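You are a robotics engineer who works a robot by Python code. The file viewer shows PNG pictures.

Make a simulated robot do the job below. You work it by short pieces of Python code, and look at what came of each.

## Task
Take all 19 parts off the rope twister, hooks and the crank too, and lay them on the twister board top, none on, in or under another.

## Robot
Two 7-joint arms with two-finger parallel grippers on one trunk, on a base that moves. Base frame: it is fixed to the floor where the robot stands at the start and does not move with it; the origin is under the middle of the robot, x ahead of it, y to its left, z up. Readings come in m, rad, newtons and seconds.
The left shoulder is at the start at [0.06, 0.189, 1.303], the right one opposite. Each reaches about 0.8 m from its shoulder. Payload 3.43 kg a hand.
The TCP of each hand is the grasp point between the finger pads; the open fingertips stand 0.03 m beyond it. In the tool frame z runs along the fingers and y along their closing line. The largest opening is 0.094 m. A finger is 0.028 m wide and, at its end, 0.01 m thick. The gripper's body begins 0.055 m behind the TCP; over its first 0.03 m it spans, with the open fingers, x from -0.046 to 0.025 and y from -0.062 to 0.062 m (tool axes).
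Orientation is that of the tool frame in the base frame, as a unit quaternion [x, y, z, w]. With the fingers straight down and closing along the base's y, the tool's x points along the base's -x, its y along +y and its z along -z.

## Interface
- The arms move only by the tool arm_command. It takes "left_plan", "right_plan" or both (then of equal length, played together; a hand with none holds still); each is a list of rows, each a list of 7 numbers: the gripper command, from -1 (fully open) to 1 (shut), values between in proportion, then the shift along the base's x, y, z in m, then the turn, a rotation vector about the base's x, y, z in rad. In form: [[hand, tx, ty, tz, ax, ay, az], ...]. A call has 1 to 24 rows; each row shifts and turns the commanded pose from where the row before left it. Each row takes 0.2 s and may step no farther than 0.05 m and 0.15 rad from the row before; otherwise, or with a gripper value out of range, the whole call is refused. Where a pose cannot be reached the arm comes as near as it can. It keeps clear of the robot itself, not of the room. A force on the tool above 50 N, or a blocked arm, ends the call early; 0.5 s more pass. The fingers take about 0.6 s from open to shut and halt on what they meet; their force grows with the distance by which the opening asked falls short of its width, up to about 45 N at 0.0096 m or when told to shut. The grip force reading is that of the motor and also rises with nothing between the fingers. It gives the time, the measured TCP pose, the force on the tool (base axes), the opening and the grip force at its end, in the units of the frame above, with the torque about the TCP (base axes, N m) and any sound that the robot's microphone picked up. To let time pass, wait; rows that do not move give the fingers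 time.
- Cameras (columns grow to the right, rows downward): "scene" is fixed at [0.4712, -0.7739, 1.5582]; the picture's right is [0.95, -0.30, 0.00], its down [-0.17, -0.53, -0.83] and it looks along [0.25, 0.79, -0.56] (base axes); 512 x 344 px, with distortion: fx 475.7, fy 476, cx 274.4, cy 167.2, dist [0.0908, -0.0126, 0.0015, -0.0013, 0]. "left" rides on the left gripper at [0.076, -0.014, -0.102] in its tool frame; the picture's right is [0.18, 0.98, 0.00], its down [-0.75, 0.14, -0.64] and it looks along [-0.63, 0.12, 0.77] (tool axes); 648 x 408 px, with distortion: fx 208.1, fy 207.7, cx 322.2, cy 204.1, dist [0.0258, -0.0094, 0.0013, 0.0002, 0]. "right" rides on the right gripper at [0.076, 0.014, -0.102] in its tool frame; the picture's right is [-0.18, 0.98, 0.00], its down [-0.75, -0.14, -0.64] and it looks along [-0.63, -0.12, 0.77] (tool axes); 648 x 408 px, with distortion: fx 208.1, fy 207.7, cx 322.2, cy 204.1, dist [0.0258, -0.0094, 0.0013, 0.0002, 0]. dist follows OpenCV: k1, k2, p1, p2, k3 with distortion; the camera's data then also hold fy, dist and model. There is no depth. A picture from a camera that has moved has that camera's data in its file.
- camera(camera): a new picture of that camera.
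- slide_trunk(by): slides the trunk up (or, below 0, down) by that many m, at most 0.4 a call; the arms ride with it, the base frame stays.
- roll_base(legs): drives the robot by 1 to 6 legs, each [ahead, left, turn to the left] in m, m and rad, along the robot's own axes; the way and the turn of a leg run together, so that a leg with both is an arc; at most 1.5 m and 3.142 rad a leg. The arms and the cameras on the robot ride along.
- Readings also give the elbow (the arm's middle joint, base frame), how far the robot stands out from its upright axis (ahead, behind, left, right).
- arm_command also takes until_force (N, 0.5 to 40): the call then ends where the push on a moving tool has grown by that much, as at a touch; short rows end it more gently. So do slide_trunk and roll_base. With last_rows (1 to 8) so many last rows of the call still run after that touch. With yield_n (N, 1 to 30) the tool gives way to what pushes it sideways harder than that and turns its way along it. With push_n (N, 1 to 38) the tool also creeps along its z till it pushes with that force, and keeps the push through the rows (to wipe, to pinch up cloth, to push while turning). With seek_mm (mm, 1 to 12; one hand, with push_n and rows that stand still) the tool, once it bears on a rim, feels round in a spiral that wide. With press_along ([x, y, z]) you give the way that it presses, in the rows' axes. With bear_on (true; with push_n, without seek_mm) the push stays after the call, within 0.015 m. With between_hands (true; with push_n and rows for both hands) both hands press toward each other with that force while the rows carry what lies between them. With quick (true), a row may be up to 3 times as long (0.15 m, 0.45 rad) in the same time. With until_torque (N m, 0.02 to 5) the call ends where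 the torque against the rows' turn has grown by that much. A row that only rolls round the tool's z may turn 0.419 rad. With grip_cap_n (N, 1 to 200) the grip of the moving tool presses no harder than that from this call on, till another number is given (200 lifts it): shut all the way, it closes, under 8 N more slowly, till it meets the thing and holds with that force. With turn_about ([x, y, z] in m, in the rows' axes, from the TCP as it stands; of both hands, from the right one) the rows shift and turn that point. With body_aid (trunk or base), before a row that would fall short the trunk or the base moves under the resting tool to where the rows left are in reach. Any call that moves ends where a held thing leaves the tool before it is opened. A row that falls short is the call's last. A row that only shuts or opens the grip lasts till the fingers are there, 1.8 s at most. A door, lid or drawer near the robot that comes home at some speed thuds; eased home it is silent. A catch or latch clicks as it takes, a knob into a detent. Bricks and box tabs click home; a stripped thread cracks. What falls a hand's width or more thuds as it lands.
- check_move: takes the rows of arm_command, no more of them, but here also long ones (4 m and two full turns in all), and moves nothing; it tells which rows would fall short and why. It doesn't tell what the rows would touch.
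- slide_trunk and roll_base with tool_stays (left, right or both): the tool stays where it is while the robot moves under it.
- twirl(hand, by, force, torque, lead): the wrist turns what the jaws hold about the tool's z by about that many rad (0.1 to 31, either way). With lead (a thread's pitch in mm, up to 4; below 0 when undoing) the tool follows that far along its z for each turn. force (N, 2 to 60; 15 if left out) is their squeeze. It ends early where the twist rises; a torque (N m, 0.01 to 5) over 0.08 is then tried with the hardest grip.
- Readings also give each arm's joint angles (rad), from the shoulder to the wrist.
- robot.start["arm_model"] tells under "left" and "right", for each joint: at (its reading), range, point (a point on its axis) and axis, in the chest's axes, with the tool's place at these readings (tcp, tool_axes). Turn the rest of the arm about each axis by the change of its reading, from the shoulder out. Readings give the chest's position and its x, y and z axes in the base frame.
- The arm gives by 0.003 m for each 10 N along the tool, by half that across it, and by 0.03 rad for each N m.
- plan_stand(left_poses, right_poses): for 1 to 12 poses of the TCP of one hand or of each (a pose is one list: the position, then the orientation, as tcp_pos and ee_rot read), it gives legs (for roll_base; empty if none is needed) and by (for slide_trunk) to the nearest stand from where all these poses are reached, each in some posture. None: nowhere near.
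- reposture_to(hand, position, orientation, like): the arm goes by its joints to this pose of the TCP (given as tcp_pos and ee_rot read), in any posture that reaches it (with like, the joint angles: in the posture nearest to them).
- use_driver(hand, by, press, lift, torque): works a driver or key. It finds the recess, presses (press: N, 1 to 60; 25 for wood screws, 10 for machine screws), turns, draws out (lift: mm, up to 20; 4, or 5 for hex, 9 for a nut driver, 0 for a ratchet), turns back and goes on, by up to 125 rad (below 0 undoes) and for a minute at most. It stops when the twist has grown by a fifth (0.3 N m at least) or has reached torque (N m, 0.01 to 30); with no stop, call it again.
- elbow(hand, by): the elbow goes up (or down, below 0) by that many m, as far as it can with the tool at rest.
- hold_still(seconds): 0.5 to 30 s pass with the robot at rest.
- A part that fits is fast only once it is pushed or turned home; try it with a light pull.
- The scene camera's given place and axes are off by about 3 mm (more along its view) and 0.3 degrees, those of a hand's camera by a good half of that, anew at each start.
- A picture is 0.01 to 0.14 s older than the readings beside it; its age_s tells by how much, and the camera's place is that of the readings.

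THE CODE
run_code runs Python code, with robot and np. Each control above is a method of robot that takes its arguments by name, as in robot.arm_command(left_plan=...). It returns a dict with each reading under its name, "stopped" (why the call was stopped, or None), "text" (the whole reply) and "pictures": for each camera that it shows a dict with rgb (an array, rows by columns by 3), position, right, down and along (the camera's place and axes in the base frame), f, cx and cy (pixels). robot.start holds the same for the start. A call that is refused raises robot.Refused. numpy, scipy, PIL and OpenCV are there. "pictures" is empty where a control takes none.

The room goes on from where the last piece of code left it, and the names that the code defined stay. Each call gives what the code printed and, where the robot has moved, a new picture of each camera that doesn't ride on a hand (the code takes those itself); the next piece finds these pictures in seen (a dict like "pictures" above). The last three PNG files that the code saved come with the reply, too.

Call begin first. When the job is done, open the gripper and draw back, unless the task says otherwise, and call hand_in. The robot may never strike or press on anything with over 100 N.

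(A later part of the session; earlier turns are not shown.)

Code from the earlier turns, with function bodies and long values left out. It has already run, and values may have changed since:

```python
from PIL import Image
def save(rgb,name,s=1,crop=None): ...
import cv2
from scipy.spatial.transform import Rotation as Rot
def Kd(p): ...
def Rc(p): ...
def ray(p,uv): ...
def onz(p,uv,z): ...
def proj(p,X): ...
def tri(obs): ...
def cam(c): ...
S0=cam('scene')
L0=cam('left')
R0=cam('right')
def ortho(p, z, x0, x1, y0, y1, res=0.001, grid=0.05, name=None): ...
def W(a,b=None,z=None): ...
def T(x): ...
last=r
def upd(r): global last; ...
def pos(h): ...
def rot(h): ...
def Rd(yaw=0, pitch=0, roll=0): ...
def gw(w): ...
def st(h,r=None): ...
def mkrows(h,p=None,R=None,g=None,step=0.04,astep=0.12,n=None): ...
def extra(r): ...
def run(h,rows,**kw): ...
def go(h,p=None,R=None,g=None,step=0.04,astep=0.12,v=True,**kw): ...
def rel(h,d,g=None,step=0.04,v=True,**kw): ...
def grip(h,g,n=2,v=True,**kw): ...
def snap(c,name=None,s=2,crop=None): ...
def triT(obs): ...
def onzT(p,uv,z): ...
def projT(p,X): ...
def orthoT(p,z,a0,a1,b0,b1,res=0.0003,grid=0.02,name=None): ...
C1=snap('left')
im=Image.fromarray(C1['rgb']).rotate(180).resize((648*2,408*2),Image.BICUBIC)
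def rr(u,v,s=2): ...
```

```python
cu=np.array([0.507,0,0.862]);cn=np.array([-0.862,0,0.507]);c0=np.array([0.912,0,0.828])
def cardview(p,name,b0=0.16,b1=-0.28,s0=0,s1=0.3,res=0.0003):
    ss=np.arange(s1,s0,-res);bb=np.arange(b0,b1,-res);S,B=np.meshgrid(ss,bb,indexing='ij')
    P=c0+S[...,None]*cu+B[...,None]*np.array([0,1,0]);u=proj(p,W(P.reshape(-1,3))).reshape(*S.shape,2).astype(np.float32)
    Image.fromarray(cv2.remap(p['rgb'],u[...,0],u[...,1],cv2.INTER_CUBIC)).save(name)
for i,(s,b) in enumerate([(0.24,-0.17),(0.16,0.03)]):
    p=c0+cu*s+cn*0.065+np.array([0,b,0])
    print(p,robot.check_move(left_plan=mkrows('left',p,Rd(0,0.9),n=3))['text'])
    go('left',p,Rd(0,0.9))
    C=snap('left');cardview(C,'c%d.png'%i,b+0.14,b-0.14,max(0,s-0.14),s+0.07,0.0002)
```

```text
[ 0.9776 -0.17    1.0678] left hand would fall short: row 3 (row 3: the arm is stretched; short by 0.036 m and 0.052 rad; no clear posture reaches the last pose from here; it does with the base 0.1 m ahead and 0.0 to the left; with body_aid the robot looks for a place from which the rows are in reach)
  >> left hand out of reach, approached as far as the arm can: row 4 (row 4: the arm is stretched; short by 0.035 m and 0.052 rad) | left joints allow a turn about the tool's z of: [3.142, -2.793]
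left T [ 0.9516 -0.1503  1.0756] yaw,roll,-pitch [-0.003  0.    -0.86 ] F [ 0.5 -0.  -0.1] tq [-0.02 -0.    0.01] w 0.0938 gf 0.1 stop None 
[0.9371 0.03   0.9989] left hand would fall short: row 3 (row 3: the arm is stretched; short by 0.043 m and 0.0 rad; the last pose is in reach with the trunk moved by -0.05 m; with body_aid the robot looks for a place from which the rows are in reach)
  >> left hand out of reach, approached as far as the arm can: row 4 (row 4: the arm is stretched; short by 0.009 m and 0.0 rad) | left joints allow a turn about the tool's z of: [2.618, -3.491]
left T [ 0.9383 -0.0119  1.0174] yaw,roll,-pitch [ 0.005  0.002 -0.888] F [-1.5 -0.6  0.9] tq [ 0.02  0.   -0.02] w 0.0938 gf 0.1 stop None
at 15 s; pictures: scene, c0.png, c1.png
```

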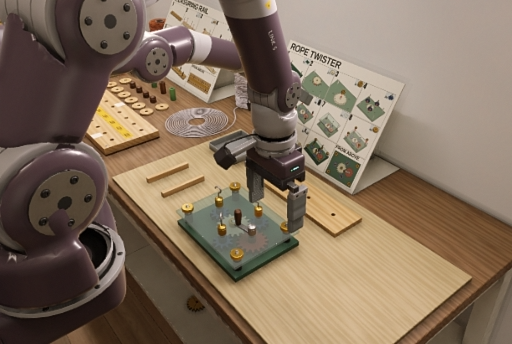

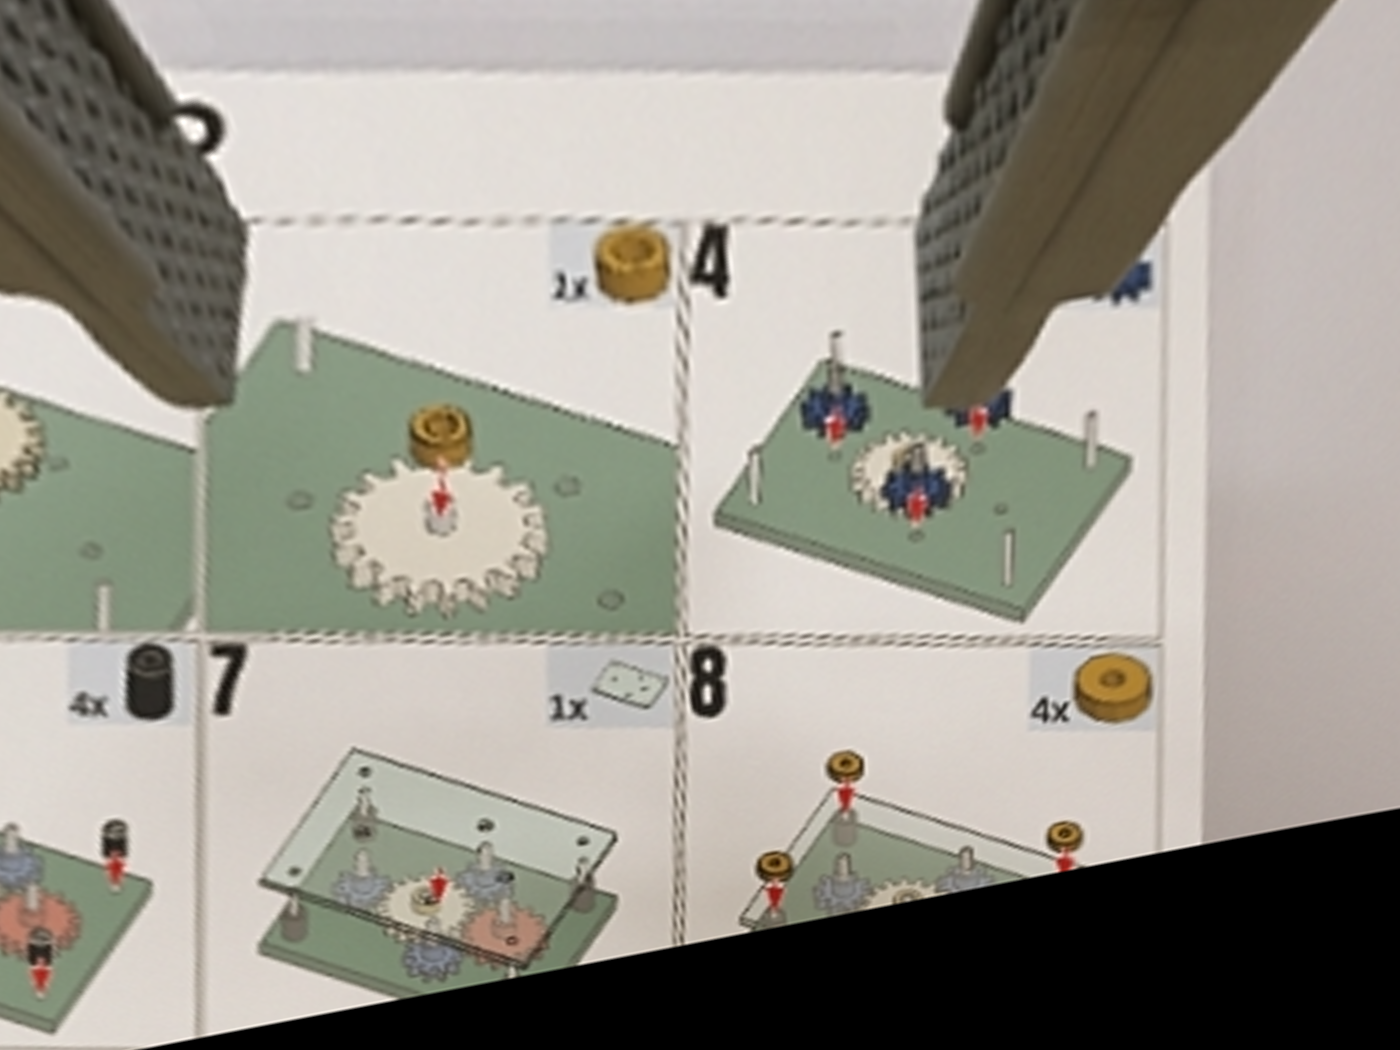

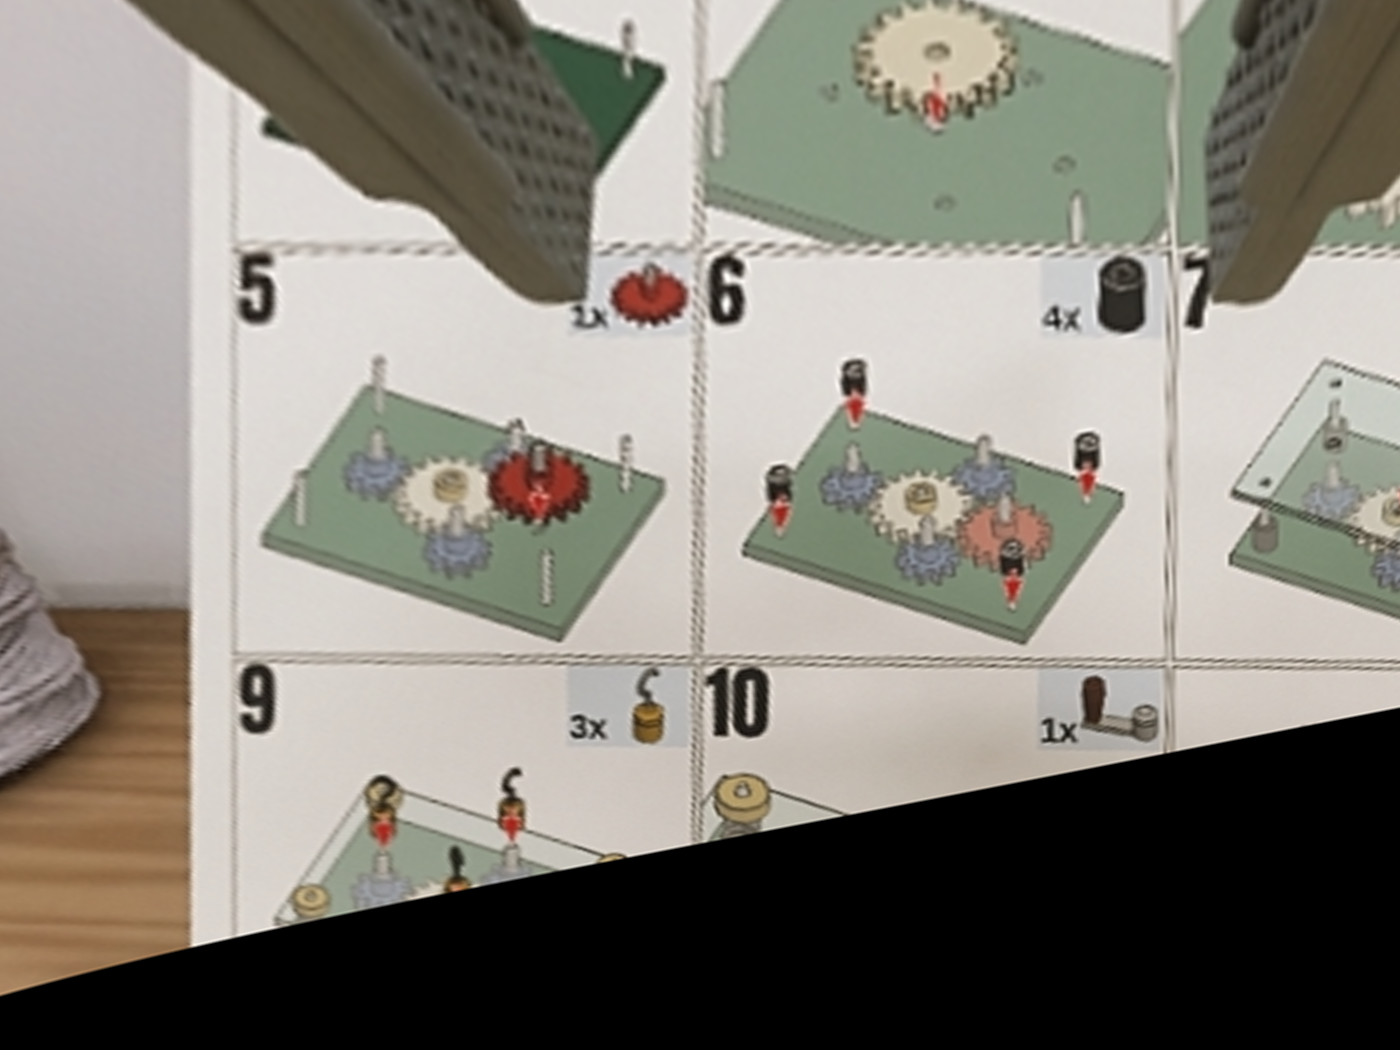

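```python
rel('left',[-0.08,0,0.05])
go('left',[0.55,0.06,1.10],Rd())
V=[]
for i,(p,R) in enumerate([([0.62,-0.29,1.0],Rd(0,0)),([0.62,-0.16,1.0],Rd(0,0)),([0.56,-0.22,1.0],Rd(0,0.55))]):
    go('right',p,R); V.append(snap('right','v%d.png'%i,3,(100,0,560,270)))
```

```text
>> left joints allow a turn about the tool's z of: [2.269, -5.76]
left T [ 0.8557 -0.0122  1.0659] yaw,roll,-pitch [ 0.006  0.001 -0.895] F [ 0.5  0.5 -0.1] tq [0.01 0.03 0.01] w 0.0938 gf 0.0 stop None 
  >> left joints allow a turn about the tool's z of: [2.443, -3.316]
left T [0.5506 0.0599 1.1045] yaw,roll,-pitch [-0.006 -0.002  0.002] F [-0.2  0.1 -0.2] tq [ 0.    0.   -0.01] w 0.0938 gf 0.0 stop None 
  >> right joints allow a turn about the tool's z of: [2.618, -3.316]
right T [ 0.6225 -0.2909  0.9975] yaw,roll,-pitch [0.001 0.001 0.004] F [ 0.2  0.5 -0.5] tq [ 0.05 -0.02  0.01] w 0.0939 gf 0.1 stop None 
  >> right joints allow a turn about the tool's z of: [2.269, -3.665]
right T [ 0.6177 -0.1591  1.0005] yaw,roll,-pitch [-0.004 -0.002 -0.002] F [-0.4  0.1 -0.1] tq [-0.01  0.01  0.02] w 0.0939 gf 0.1 stop None 
  >> right joints allow a turn about the tool's z of: [1.047, -5.934]
right T [ 0.5605 -0.2203  1.0002] yaw,roll,-pitch [ 0.002  0.005 -0.548] F [ 0.6 -0.9  0.5] tq [-0.01  0.01 -0.03] w 0.0939 gf 0.1 stop None
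at 23 s; pictures: scene, v0.png, v1.png, v2.png
```

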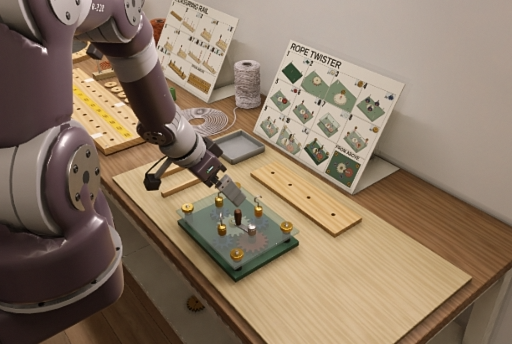

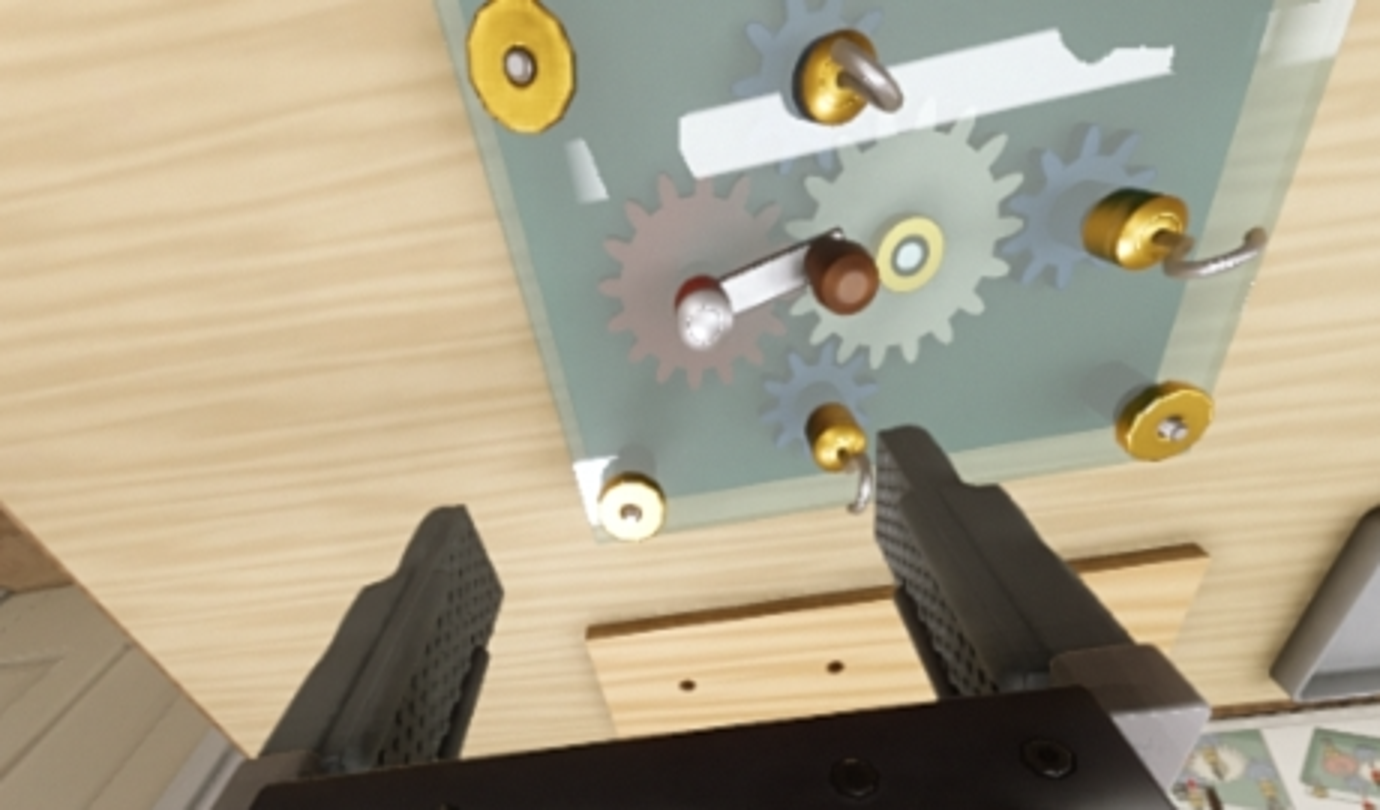

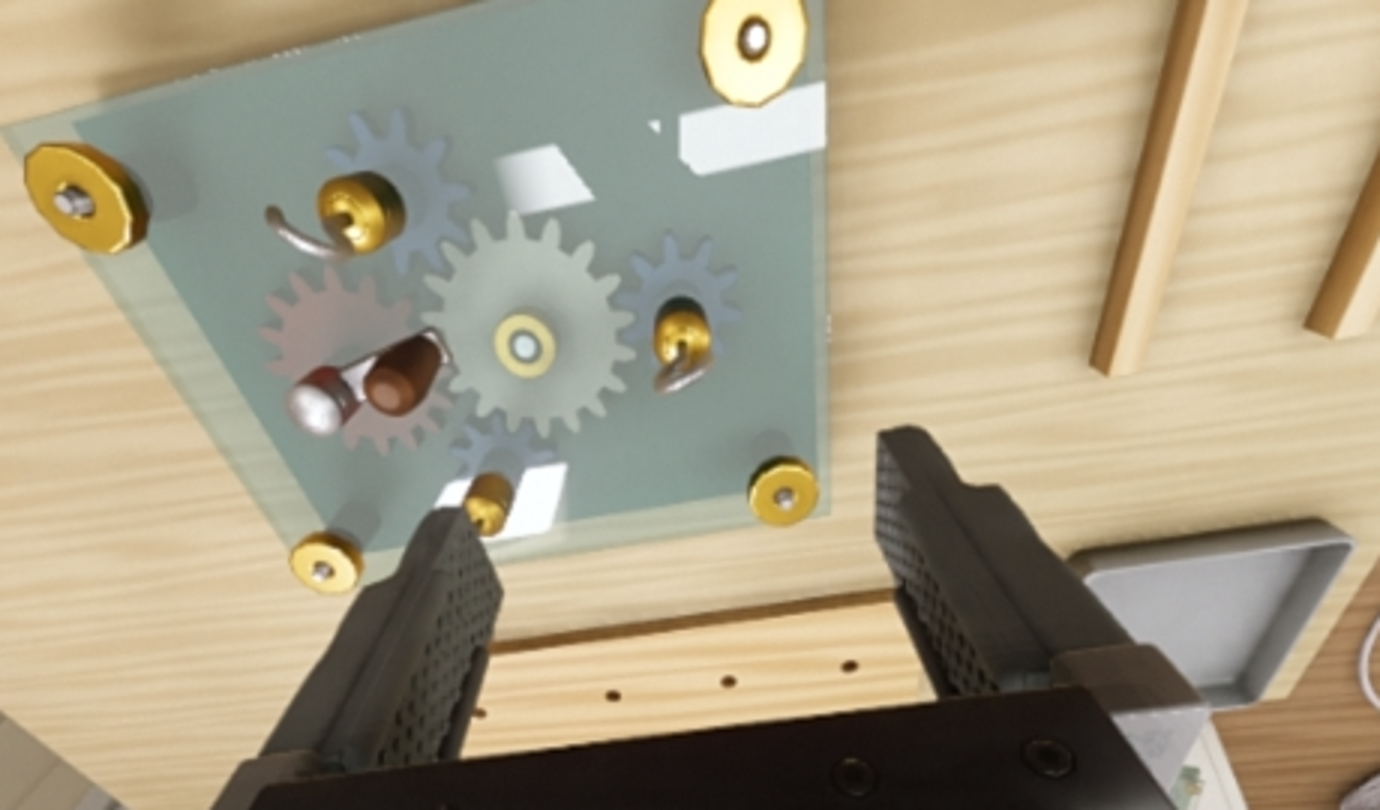

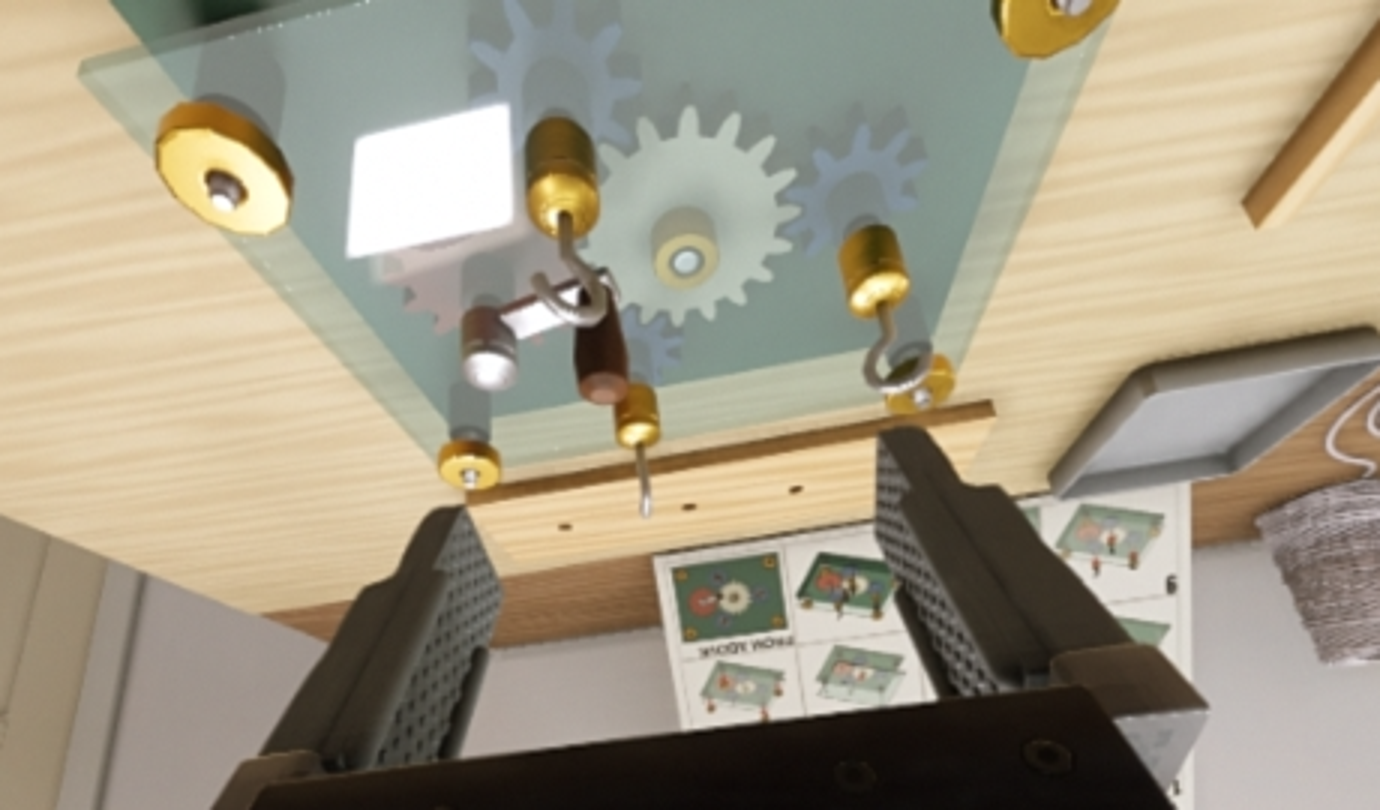

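```python
def c3(u,v,s=3,o=(100,0)): return (o[0]+(u+.5)/s-.5,o[1]+(v+.5)/s-.5)
F={'stud_nr':[(0,519,66),(1,67,201),(2,224,196)],
'stud_fr':[(0,630,515),(1,321,572),(2,470,479)],
'stud_fl':[(0,1177,431),(1,785,498),(2,923,398)],
'stud_nl':[(1,757,37),(2,1075,3)],
'pin':[(0,908,256),(1,524,346),(2,687,262)],
'hook_n':[(0,842,76),(1,345,220),(2,564,214)],
'hook_l':[(0,1158,238),(1,681,346),(2,882,305)],
'hook_f':[(0,845,450),(2,640,441)],
'crankhub':[(0,704,320),(1,316,407),(2,490,369)],
'knob':[(0,851,288),(1,388,389),(2,603,388)],
'plate_nr':[(1,0,128),(2,79,72)],
'plate_fl':[(1,829,514)],
'rackhole':[(0,687,685),(1,479,713),(2,565,527)],
'rackhole2':[(0,835,667),(1,612,695),(2,689,507)],
'hookl_tip':[(0,1257,233),(2,927,355)]}
for k,o in F.items():
    if len(o)>1: print(k,*triT([(V[i],c3(u,v)) for i,u,v in o]))
print([v['age_s'] for v in V])
```

```text
stud_nr [ 0.5363 -0.3124  0.896 ] [0.0012, 0.0014, 0.0012]
stud_fr [ 0.6657 -0.3135  0.8956] [0.001, 0.0012, 0.0006]
stud_fl [ 0.6677 -0.1234  0.8949] [0.0005, 0.0013, 0.0011]
stud_nl [ 0.5389 -0.122   0.8942] [0.0007, 0.0007]
pin [ 0.6025 -0.2083  0.8711] [0.0006, 0.0014, 0.0009]
hook_n [ 0.5535 -0.236   0.9029] [0.0012, 0.0021, 0.0013]
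hook_l [ 0.6032 -0.152   0.9033] [0.0005, 0.0015, 0.0011]
hook_f [ 0.6488 -0.2354  0.9035] [0.0006, 0.0006]
crankhub [ 0.6015 -0.2759  0.8991] [0.0007, 0.0008, 0.0007]
knob [ 0.5945 -0.2377  0.9214] [0.0009, 0.0008, 0.0009]
plate_nr [ 0.5172 -0.3361  0.8737] [0.0005, 0.0005]
rackhole [ 0.8106 -0.3149  0.8477] [0.0011, 0.0013, 0.0004]
rackhole2 [ 0.8098 -0.2302  0.8487] [0.0006, 0.001, 0.0005]
hookl_tip [ 0.5997 -0.1438  0.9263] [0.0002, 0.0002]
[0.029, 0.026, 0.036]
at 23 s; pictures: none, as the robot has not moved
```

```python
def extra(r):
    keys=('time','left_','right_','trunk travel','robot x','stands out','chest ','left joints allow','right joints allow')
    ls=[l for l in r['text'].split('\n') if l.strip() and not l.startswith(keys)]
    if ls: print('  >>',' | '.join(ls))
def still(t=0.5): 
    r=upd(robot.hold_still(seconds=t)); return r
def snap(c,name=None,s=2,crop=None,wait=True):
    if wait: still()
    r=robot.camera(camera=c); p=dict(r['pictures'][c])
    if c!='scene': p['tp']=pos(c);p['tr']=rot(c);p['hand']=c
    if name: save(p['rgb'],name,s,crop)
    return p
go('right',[0.60,-0.25,1.03],Rd(0,0))
CAL=[]
for p,R in [([0.79,-0.25,1.0],Rd(0)),([0.79,-0.20,0.94],Rd(0)),([0.80,-0.27,0.96],Rd(0.8)),([0.79,-0.22,0.96],Rd(1.6)),([0.80,-0.20,0.96],Rd(-0.8)),([0.79,-0.25,0.96],Rd(-1.6)),([0.79,-0.26,0.99],Rd(0,0.4))]:
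    t=robot.check_move(right_plan=mkrows('right',p,R,n=4))['text']
    if 'every row' not in t: print(t); continue
    go('right',p,R); CAL.append(snap('right'));st('right')
im=Image.new('RGB',(648*2,260*4))
for i,p in enumerate(CAL): im.paste(Image.fromarray(p['rgb'][:260]),(648*(i%2),260*(i//2)))
im.save('a.png')
```

```text
right T [ 0.6006 -0.2488  1.0287] yaw,roll,-pitch [-0.001 -0.006 -0.001] F [ 0.4 -0.3  0.6] tq [ 0.01 -0.    0.  ] w 0.0939 gf 0.1 stop None 
right hand would fall short: row 3, 4 (row 3: joint 6 at its end (1 is at the shoulder); short by 0.021 m and 0.0 rad; no clear posture reaches the last pose from here; it does with the base 0.1 m ahead and 0.0 to the left; it does with the tool turned by [0.489, -0.209, 0.0] rad about the base axes; with body_aid the robot looks for a place from which the rows are in reach)
right hand would fall short: row 3, 4 (row 3: joint 6 at its end (1 is at the shoulder); short by 0.036 m and 0.0 rad; no clear posture reaches the last pose from here; it does with the base 0.2 m ahead and 0.0 to the left; with body_aid the robot looks for a place from which the rows are in reach)
right hand would fall short: row 3, 4 (row 3: joint 6 at its end (1 is at the shoulder); short by 0.023 m and 0.087 rad; no clear posture reaches the last pose from here; it does with the base 0.1 m ahead and 0.0 to the left and the trunk moved by -0.15; with body_aid the robot looks for a place from which the rows are in reach)
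right hand would fall short: row 3, 4 (row 3: joint 6 at its end (1 is at the shoulder); short by 0.03 m and 0.244 rad; no clear posture reaches the last pose from here; it does with the base 0.2 m ahead and 0.0 to the left; with body_aid the robot looks for a place from which the rows are in reach)
right hand would fall short: row 3, 4 (row 3: joint 6 at its end (1 is at the shoulder); short by 0.043 m and 0.157 rad; no clear posture reaches the last pose from here; it does with the base 0.2 m ahead and 0.0 to the left; with body_aid the robot looks for a place from which the rows are in reach)
right hand would fall short: row 3, 4 (row 3: joint 6 at its end (1 is at the shoulder); short by 0.021 m and 0.175 rad; no clear posture reaches the last pose from here; it does with the base 0.1 m ahead and 0.0 to the left; with body_aid the robot looks for a place from which the rows are in reach)
right T [ 0.7898 -0.2597  0.9925] yaw,roll,-pitch [-0.001 -0.003 -0.399] F [1.2 0.8 0.2] tq [-0.01  0.01  0.  ] w 0.0939 gf 0.1 stop None 
right T [ 0.791  -0.2611  0.9921] yaw,roll,-pitch [-0.    -0.003 -0.404] F [ 0.5 -0.5 -0.1] tq [-0.02 -0.03  0.02] w 0.0939 gf 0.1 stop None
at 27 s; pictures: scene, a.png
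```

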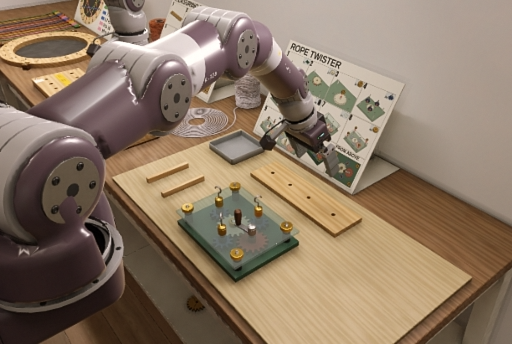

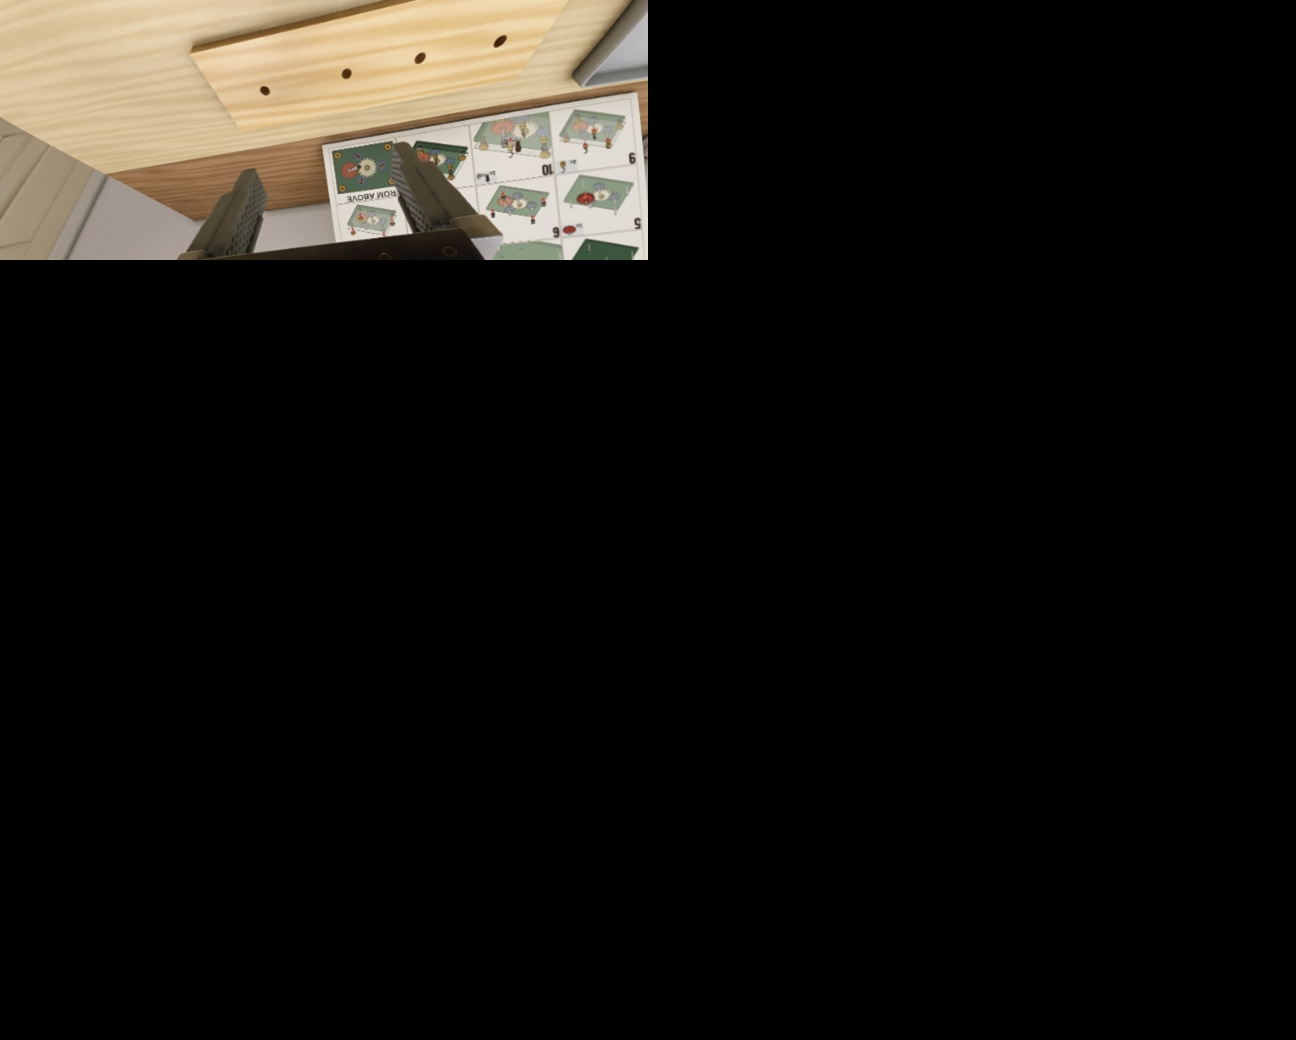

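```python
go('right',[0.55,-0.42,1.08],Rd(0,0))
go('right',[0.47,-0.45,1.05],Rd(0,-0.6))
B1=snap('right','a.png')
print(last['stands out'],last['robot x, y, heading'])
```

```text
right T [ 0.5494 -0.4206  1.0799] yaw,roll,-pitch [ 0.001  0.006 -0.001] F [0.7 0.2 1.2] tq [-0.    0.02  0.02] w 0.0939 gf 0.0 stop None 
right T [ 0.471  -0.4484  1.0484] yaw,roll,-pitch [-0.  -0.   0.6] F [-0.9 -0.2 -0.1] tq [-0.02 -0.01  0.  ] w 0.0939 gf 0.1 stop None 
[0.494, 0.251, 0.41, 0.265] [0.2442, -0.2041, 0.376]
at 32 s; pictures: scene, a.png
```

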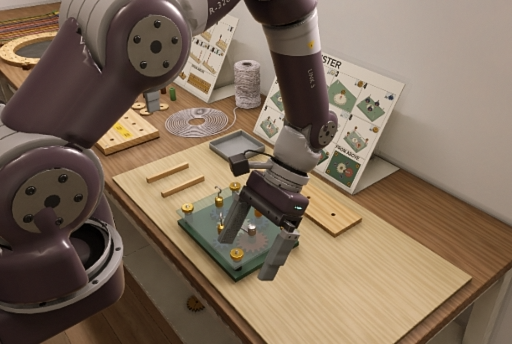

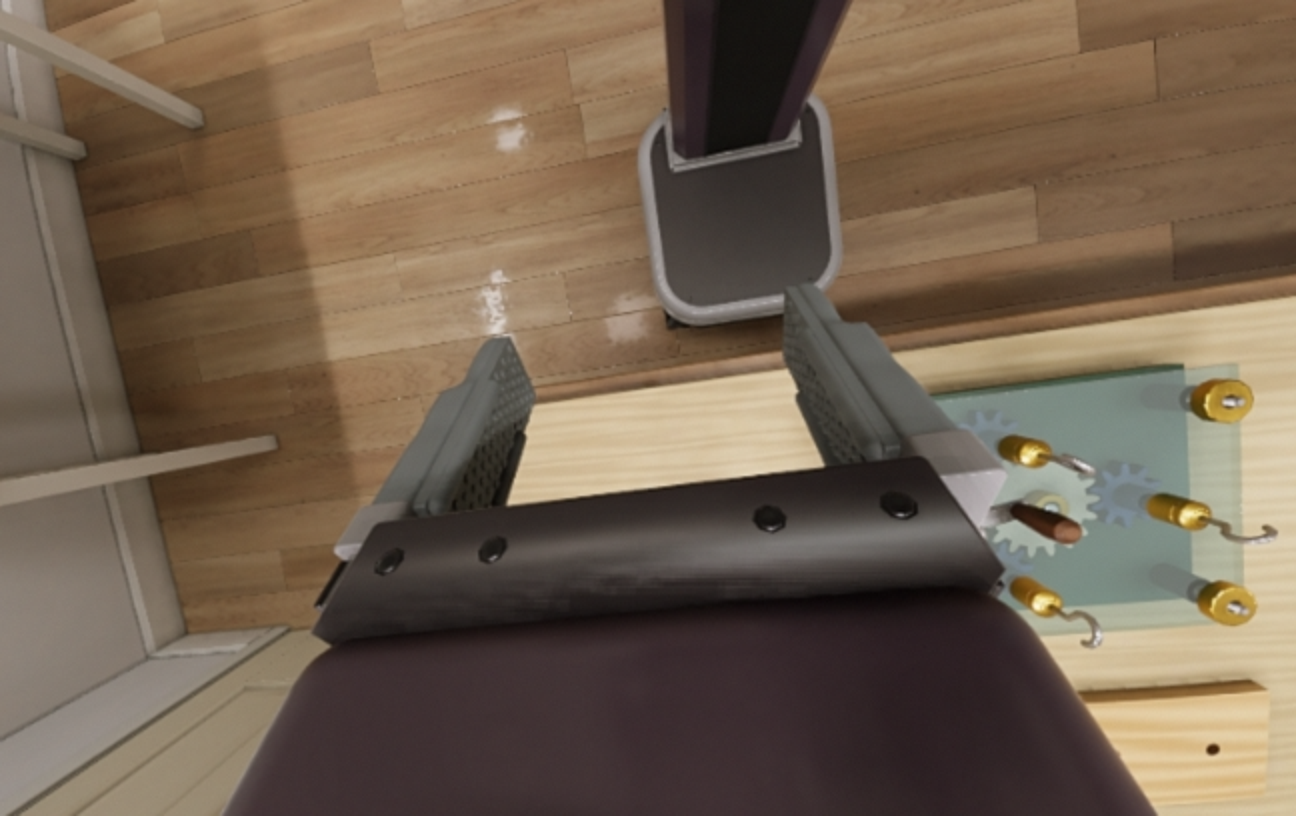

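```python
print('leg',triT([(R0,(598/2,290/2)),(L0,(422/2,233/2))]))
for z in (0,0.1,0.2): print(z,onzT(R0,(604/2,302/2),z),onzT(R0,(1000/2,55/2),z),onzT(L0,(430/2,243/2),z),onzT(L0,(1200/2,82/2),z),onzT(S0,(355/3,770/3),z))
print(T([*last['robot x, y, heading'][:2],0]))
```

```text
leg (array([ 0.5725, -0.5844,  0.0405]), [0.0082, 0.0082])
0 [ 0.6356 -0.6108  0.    ] [0.638  0.4938 0.    ] [ 0.6022 -0.5948 -0.    ] [0.6248 1.3051 0.    ] [0.6112 0.7838 0.    ]
0.1 [ 0.6011 -0.5762  0.1   ] [0.6033 0.4395 0.1   ] [ 0.5799 -0.539   0.1   ] [0.6006 1.2036 0.1   ] [0.5811 0.6761 0.1   ]
0.2 [ 0.5666 -0.5416  0.2   ] [0.5686 0.3853 0.2   ] [ 0.5576 -0.4832  0.2   ] [0.5764 1.1021 0.2   ] [0.5511 0.5684 0.2   ]
[ 0.1488 -0.2813  0.    ]
at 32 s; pictures: none, as the robot has not moved
```

```python
go('right',[0.55,-0.42,1.08],Rd(0,0))
r=upd(robot.roll_base(legs=[[0.10,0,0.012]]));extra(r);print(r['stopped'],r['robot x, y, heading'],T([*last['robot x, y, heading'][:2],0]))
st('left');st('right')
CAL=[]
for p,R in [([0.79,-0.25,1.02],Rd(0)),([0.79,-0.20,0.95],Rd(0)),([0.80,-0.27,0.97],Rd(0.8)),([0.79,-0.22,0.97],Rd(1.6)),([0.80,-0.20,0.97],Rd(-0.8)),([0.79,-0.25,0.97],Rd(-1.6)),([0.79,-0.26,0.99],Rd(0,0.4))]:
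    t=robot.check_move(right_plan=mkrows('right',p,R,n=4))['text']
    if 'every row' not in t: print(t); continue
    go('right',p,R,v=False); CAL.append(snap('right'));st('right')
im=Image.new('RGB',(648*2,260*4))
for i,p in enumerate(CAL): im.paste(Image.fromarray(p['rgb'][:260]),(648*(i%2),260*(i//2)))
im.save('a.png')
```

```text
right T [ 0.5502 -0.4207  1.0816] yaw,roll,-pitch [-0.001 -0.002  0.002] F [ 0.  -0.2  0. ] tq [-0.   -0.01 -0.01] w 0.0939 gf 0.0 stop None 
None [0.3326, -0.1694, 0.387] [ 0.2438 -0.2826  0.    ]
left T [0.6497 0.0622 1.1017] yaw,roll,-pitch [ 0.009 -0.002  0.009] F [-0.3 -0.5 -0.9] tq [-0.    0.02  0.01] w 0.0938 gf 0.1 stop None 
right T [ 0.6554 -0.4166  1.0803] yaw,roll,-pitch [0.011 0.002 0.008] F [0.4 0.  0.3] tq [ 0.03 -0.03  0.02] w 0.0939 gf 0.1 stop None 
right T [ 0.7879 -0.2471  1.0212] yaw,roll,-pitch [0.001 0.    0.   ] F [ 0.5 -0.2  0.3] tq [0.02 0.01 0.02] w 0.0939 gf 0.1 stop None 
right T [ 0.7894 -0.2023  0.949 ] yaw,roll,-pitch [0.001 0.    0.   ] F [ 0.1 -0.1  0. ] tq [-0.01 -0.01 -0.01] w 0.0939 gf 0.0 stop None 
right T [ 0.7998 -0.2695  0.9707] yaw,roll,-pitch [ 0.796 -0.002 -0.006] F [-0.6 -0.9 -0.5] tq [-0.02  0.03 -0.01] w 0.0939 gf 0.0 stop None 
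right T [ 0.7883 -0.2227  0.9695] yaw,roll,-pitch [1.601 0.003 0.007] F [ 0.1  0.5 -0.5] tq [-0.02 -0.   -0.05] w 0.0939 gf 0.0 stop None 
right T [ 0.8001 -0.2001  0.9697] yaw,roll,-pitch [-0.799 -0.001 -0.004] F [-0.1  0.3 -0.9] tq [0.01 0.01 0.04] w 0.0939 gf 0.1 stop None 
right T [ 0.7909 -0.2502  0.9702] yaw,roll,-pitch [-1.596 -0.005 -0.003] F [ 0.2 -0.3  0.8] tq [-0.03 -0.02 -0.01] w 0.0939 gf 0.1 stop None 
right T [ 0.7899 -0.2603  0.9894] yaw,roll,-pitch [-0.001  0.005 -0.393] F [-0.3 -0.1  0.1] tq [-0.02  0.04  0.  ] w 0.0939 gf 0.2 stop None
at 56 s; pictures: scene, a.png
```

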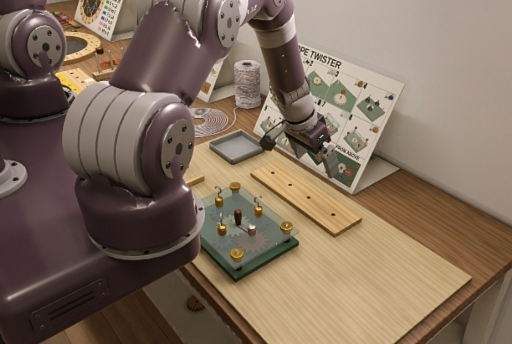

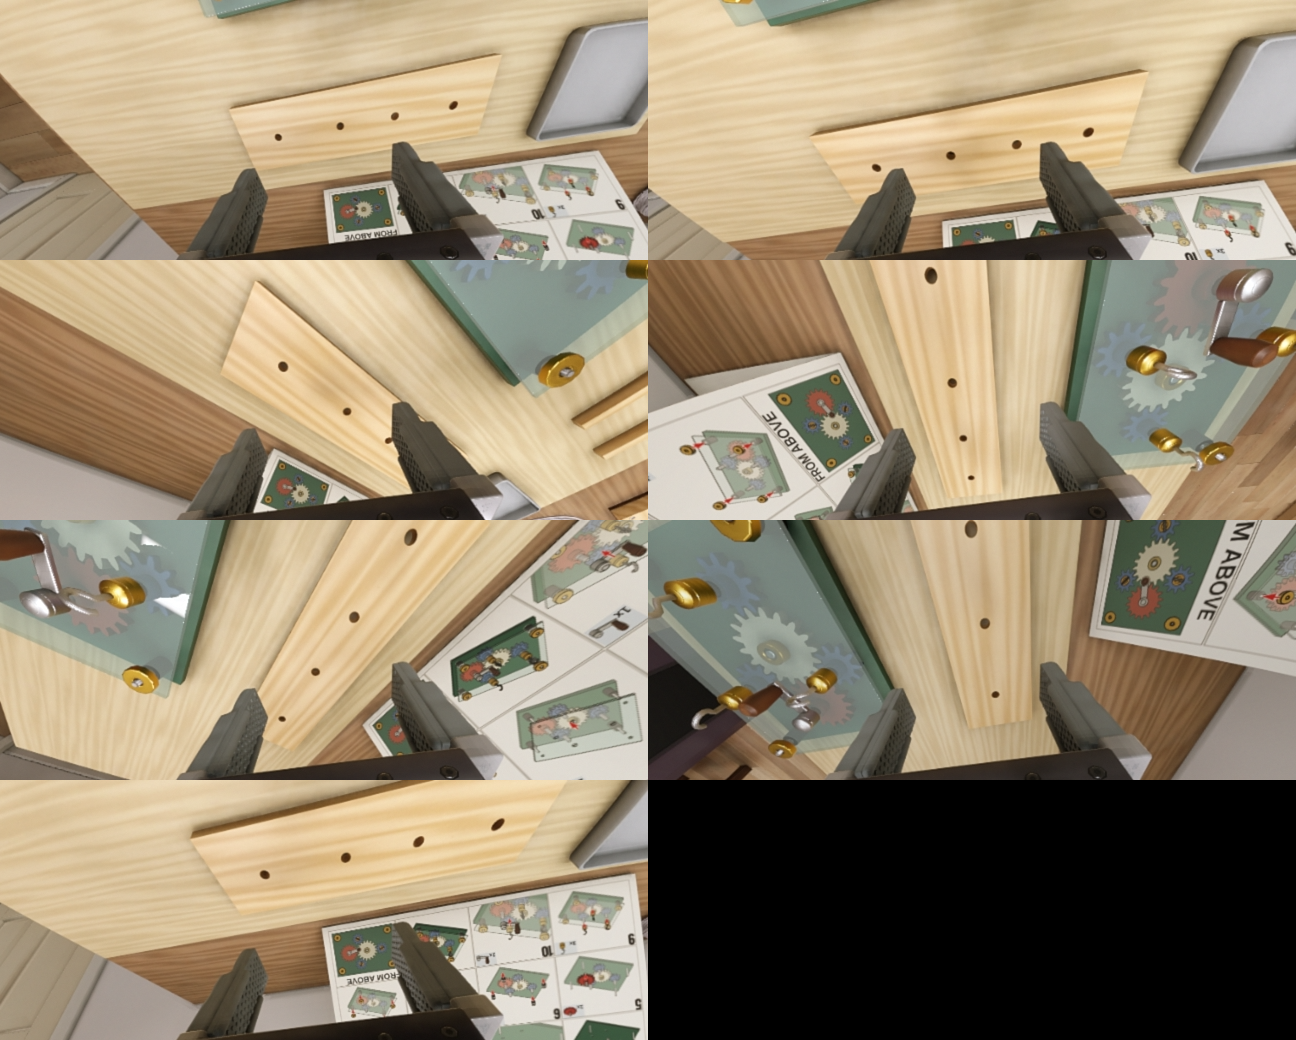

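```python
from scipy.optimize import least_squares
from scipy import ndimage as ndi
def blob(p,uv,rad=14):
    g=p['rgb'].astype(float)[...,1];u,v=int(round(uv[0])),int(round(uv[1]))
    if not(6<u<640 and 5<v<235): return None
    u0,v0=max(0,u-rad),max(0,v-rad);w=g[v0:v+rad+1,u0:u+rad+1]
    bg=np.median(w);mn=w[max(0,v-v0-4):v-v0+5,max(0,u-u0-4):u-u0+5].min()
    if mn>bg*0.6: return None
    m=w<(bg*0.55+mn*0.45);lab,n=ndi.label(m)
    cs=ndi.center_of_mass(m,lab,range(1,n+1));k=int(np.argmin([np.hypot(c[0]+v0-uv[1],c[1]+u0-uv[0]) for c in cs]))+1
    mm=lab==k
    if mm[0].any() or mm[-1].any() or mm[:,0].any() or mm[:,-1].any(): return None
    md=ndi.binary_dilation(mm,iterations=2);wt=np.clip((bg*0.9-w)/(bg*0.9-(bg*0.4+mn*0.6)),0,1)*md
    c=ndi.center_of_mass(wt);return np.array([c[1]+u0,c[0]+v0])
COR={'left':np.zeros(6),'right':np.zeros(6)}
def fix(p,x=None):
    if 'hand' not in p or p.get('fixed'): return p
    x=COR[p['hand']] if x is None else x
    q=dict(p);R=Rc(p);q['position']=np.array(p['position'])+R.T@x[:3]
    R2=Rot.from_rotvec(x[3:]).as_matrix()@R
    q['right'],q['down'],q['along']=R2;q['fixed']=True;return q
def calib(CAL,H0):
    obs=[]
    for i,p in enumerate(CAL):
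        for j,X in enumerate(H0):
            b=blob(p,projT(p,X))
            if b is not None: obs.append((i,j,b))
    def res(x):
        Ps=[fix(p,x[:6]) for p in CAL];H=x[6:].reshape(-1,3)
        return np.concatenate([projT(Ps[i],H[j])-b for i,j,b in obs]+[x[:3]/0.002*0.3,x[3:6]/0.003*0.3])
    x0=np.r_[np.zeros(6),np.array(H0).ravel()]
    s=least_squares(res,x0,x_scale=0.001,loss='soft_l1',f_scale=0.5)
    print(len(obs),'rms',res(x0)[:-6].std(),s.fun[:-6].std());print(s.x[:6]);print(s.x[6:].reshape(-1,3))
    for (i,j,b),e in zip(obs,s.fun[:-6].reshape(-1,2)): print(i,j,e.round(2),end='; ')
    return s.x
H0=[[0.8106,-0.3149,0.848],[0.8098,-0.2302,0.848],[0.81,-0.160,0.848],[0.81,-0.090,0.848]]
x=calib(CAL,H0);COR['right']=x[:6];HOLES=x[6:].reshape(-1,3)
print()
for p in CAL: print(p['tr'].inv().apply(p['position']-p['tp']))
```

```text
23 rms 1.295959189160453 0.5295140556936574
[-0.0011 -0.0044  0.0008  0.0036  0.0008 -0.0043]
[[ 0.8087 -0.3154  0.8441]
 [ 0.8098 -0.2307  0.844 ]
 [ 0.8105 -0.1607  0.8447]
 [ 0.812  -0.0902  0.8436]]
0 0 [-0.01  0.08]; 0 1 [-0.11  0.22]; 0 2 [0.   0.13]; 0 3 [0.04 0.53]; 1 0 [-1.12 -0.5 ]; 1 1 [-1.05 -0.64]; 1 2 [-0.72 -0.59]; 1 3 [-0.24 -0.42]; 2 0 [0.3 1.3]; 2 1 [0.32 1.18]; 3 0 [ 0.12 -0.12]; 3 1 [ 0.26 -0.03]; 3 2 [0.45 0.23]; 3 3 [-0.04 -0.  ]; 4 0 [ 1.05 -0.12]; 4 1 [1.01 0.09]; 4 2 [1.02 0.05]; 5 0 [-0.03 -0.51]; 5 1 [-0.07 -0.35]; 6 0 [-0.81  0.25]; 6 1 [-0.68  0.04]; 6 2 [-0.05  0.1 ]; 6 3 [0.2  0.05]; 
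[ 0.0766  0.012  -0.1025]
[ 0.0743  0.013  -0.1025]
[ 0.0773  0.0124 -0.1027]
[ 0.0764  0.0113 -0.1036]
[ 0.0748  0.0141 -0.1029]
[ 0.0762  0.0156 -0.103 ]
[ 0.0756  0.0141 -0.1021]
at 56 s; pictures: none, as the robot has not moved
```

```python
for i in range(4):
    r=robot.camera(camera='right');p=r['pictures']['right']
    if i==0: print(r['text'], r.keys())
    s=still(0.5)
    print(T(pos('right')),T(p['position']),rot('right').inv().apply(p['position']-pos('right')),blob(p,projT(p,HOLES[1])),last['right_joint angles'],last['chest position'])
print(r['text']);print(s['text'])
```

```text
taken dict_keys(['stopped', 'text', 'taken', 'pictures'])
[ 0.79   -0.2603  0.9894] [ 0.681  -0.2464  1.0549] [ 0.0757  0.0142 -0.1022] [345.4067  77.2022] [-0.483, 0.976, 0.358, 1.302, -0.869, 0.229, 1.307] [0.3369, -0.1662, 1.3072]
[ 0.79   -0.2603  0.9894] [ 0.681  -0.2463  1.0549] [ 0.0757  0.0143 -0.1022] [345.3969  77.1681] [-0.483, 0.976, 0.358, 1.302, -0.869, 0.229, 1.307] [0.3369, -0.1662, 1.3072]
[ 0.79   -0.2603  0.9894] [ 0.681  -0.2463  1.0549] [ 0.0757  0.0143 -0.1022] [345.3829  77.1872] [-0.483, 0.976, 0.358, 1.302, -0.869, 0.229, 1.307] [0.3369, -0.1662, 1.3072]
[ 0.79   -0.2603  0.9894] [ 0.681  -0.2463  1.0549] [ 0.0757  0.0143 -0.1022] [345.3951  77.1758] [-0.483, 0.976, 0.358, 1.302, -0.869, 0.229, 1.307] [0.3369, -0.1662, 1.3072]
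taken
time: 57.7
left_tcp_pos: [0.5748, 0.3028, 1.1031]
left_ee_rot: [-0.196, 0.981, -0.001, -0.002]
left_ft_force: [-0.2, -0.2, 0.1]
left_mean force: [-0.13, -0.27, 0.17]
left_wrist_torque: [0.01, 0.02, 0.04]
left_grip_width: 0.0938
left_grasp_force: 0.1
left_joint angles: [0.438, 0.382, 0.525, 1.702, -0.002, 0.536, -0.422]
left_elbow: [0.4592, 0.1776, 1.5241]
right_tcp_pos: [0.8298, 0.0579, 0.9894]
right_ee_rot: [-0.188, 0.963, 0.04, 0.191]
right_ft_force: [0.3, 0.6, 0.3]
right_mean force: [-0.11, -0.16, -0.02]
right_wrist_torque: [0.04, 0.03, 0.0]
right_grip_width: 0.0939
right_grasp_force: 0.2
right_joint angles: [-0.483, 0.976, 0.358, 1.302, -0.869, 0.229, 1.307]
right_elbow: [0.6527, -0.0985, 1.4002]
trunk travel left (down, up): [-0.879, 0.111]
robot x, y, heading: [0.3324, -0.1695, 0.387]
stands out: [0.568, 0.235, 0.41, 0.276]
chest position: [0.3369, -0.1662, 1.3072]
chest axes: [[0.9273, 0.3742, -0.0019], [-0.3742, 0.9273, -0.0012], [0.0014, 0.0018, 1.0]]
at 58 s; pictures: scene
```

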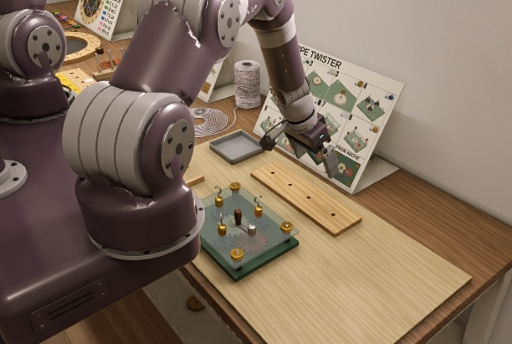

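```python
def calib2(CAL,H0,pri=(0.01,0.02),intr=False):
    obs=[]
    for i,p in enumerate(CAL):
        for j,X in enumerate(H0):
            b=blob(p,projT(fix(p),X))
            if b is not None: obs.append((i,j,b))
    def res(x):
        Ps=[fix(p,x[:6]) for p in CAL];H=x[6:].reshape(-1,3)
        return np.concatenate([projT(Ps[i],H[j])-b for i,j,b in obs]+[x[:3]/pri[0]*0.3,x[3:6]/pri[1]*0.3])
    s=least_squares(res,np.r_[np.zeros(6),np.array(H0).ravel()],x_scale=0.001)
    print(len(obs),s.fun[:-6].std(),s.x[:6]);print(s.x[6:].reshape(-1,3))
    return s.x
x=calib2(CAL,HOLES)
go('right',[0.78,-0.22,0.97],Rd(0,0))
REP=[]
for i in range(8):
    run('right',[[-1,*W(0,0.004*(1 if i%2 else -1),0),0,0,0],[-1,*W(0,-0.004*(1 if i%2 else -1),0),0,0,0]])
    p=snap('right');REP.append(p);b=blob(p,projT(fix(p),HOLES[1]))
    print(T(p['tp']),(Rd().inv()*p['tr']).as_rotvec(),T(p['position']),T(p['along']),b,projT(fix(p),HOLES[1])-b)
```

```text
24 0.5407260750471318 [-0.0008 -0.0044  0.0005  0.0045  0.0023 -0.0055]
[[ 0.8085 -0.3154  0.8442]
 [ 0.8098 -0.2307  0.8442]
 [ 0.8104 -0.1608  0.8454]
 [ 0.8108 -0.0917  0.8461]]
right T [ 0.7794 -0.2199  0.9682] yaw,roll,-pitch [ 0.002 -0.005  0.003] F [ 0.6  0.5 -0.4] tq [-0.03  0.04 -0.01] w 0.0939 gf 0.1 stop None 
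[ 0.7796 -0.2198  0.9685] [ 0.0004 -0.002  -0.0025] [ 0.7051 -0.206   1.0724] [ 0.6321 -0.1187 -0.7658] [318.5672 152.1751] [ 0.4593 -0.2656]
[ 0.7794 -0.2203  0.9685] [ 0.0004 -0.002  -0.0025] [ 0.7051 -0.2061  1.0706] [ 0.6318 -0.1188 -0.7659] [319.129  152.3156] [-0.0021  0.2774]
[ 0.7789 -0.2198  0.9698] [ 0.0004 -0.002  -0.0025] [ 0.7034 -0.2059  1.0713] [ 0.6328 -0.1184 -0.7652] [319.4074 152.5509] [-0.3269  0.917 ]
[ 0.7791 -0.2192  0.9696] [ 0.0004 -0.002  -0.0025] [ 0.7046 -0.2052  1.0713] [ 0.6324 -0.1179 -0.7656] [318.9145 152.6625] [-0.6097  0.066 ]
[ 0.7793 -0.2195  0.9697] [ 0.0004 -0.002  -0.0025] [ 0.7049 -0.2056  1.0714] [ 0.6321 -0.118  -0.7658] [319.2631 152.5006] [-0.6744 -0.0077]
[ 0.7795 -0.2197  0.9707] [ 0.0004 -0.002  -0.0025] [ 0.7044 -0.2054  1.0734] [ 0.633  -0.1172 -0.7652] [318.9776 151.8762] [-0.7393  0.1049]
[ 0.7798 -0.2195  0.9695] [ 0.0004 -0.002  -0.0025] [ 0.7035 -0.2056  1.0711] [ 0.6322 -0.1191 -0.7656] [318.9981 152.5545] [-0.025   1.0895]
[ 0.7796 -0.2196  0.9695] [ 0.0004 -0.002  -0.0025] [ 0.7032 -0.2056  1.0711] [ 0.6322 -0.1191 -0.7656] [319.0364 152.7335] [-0.0278  1.1578]
at 69 s; pictures: scene
```

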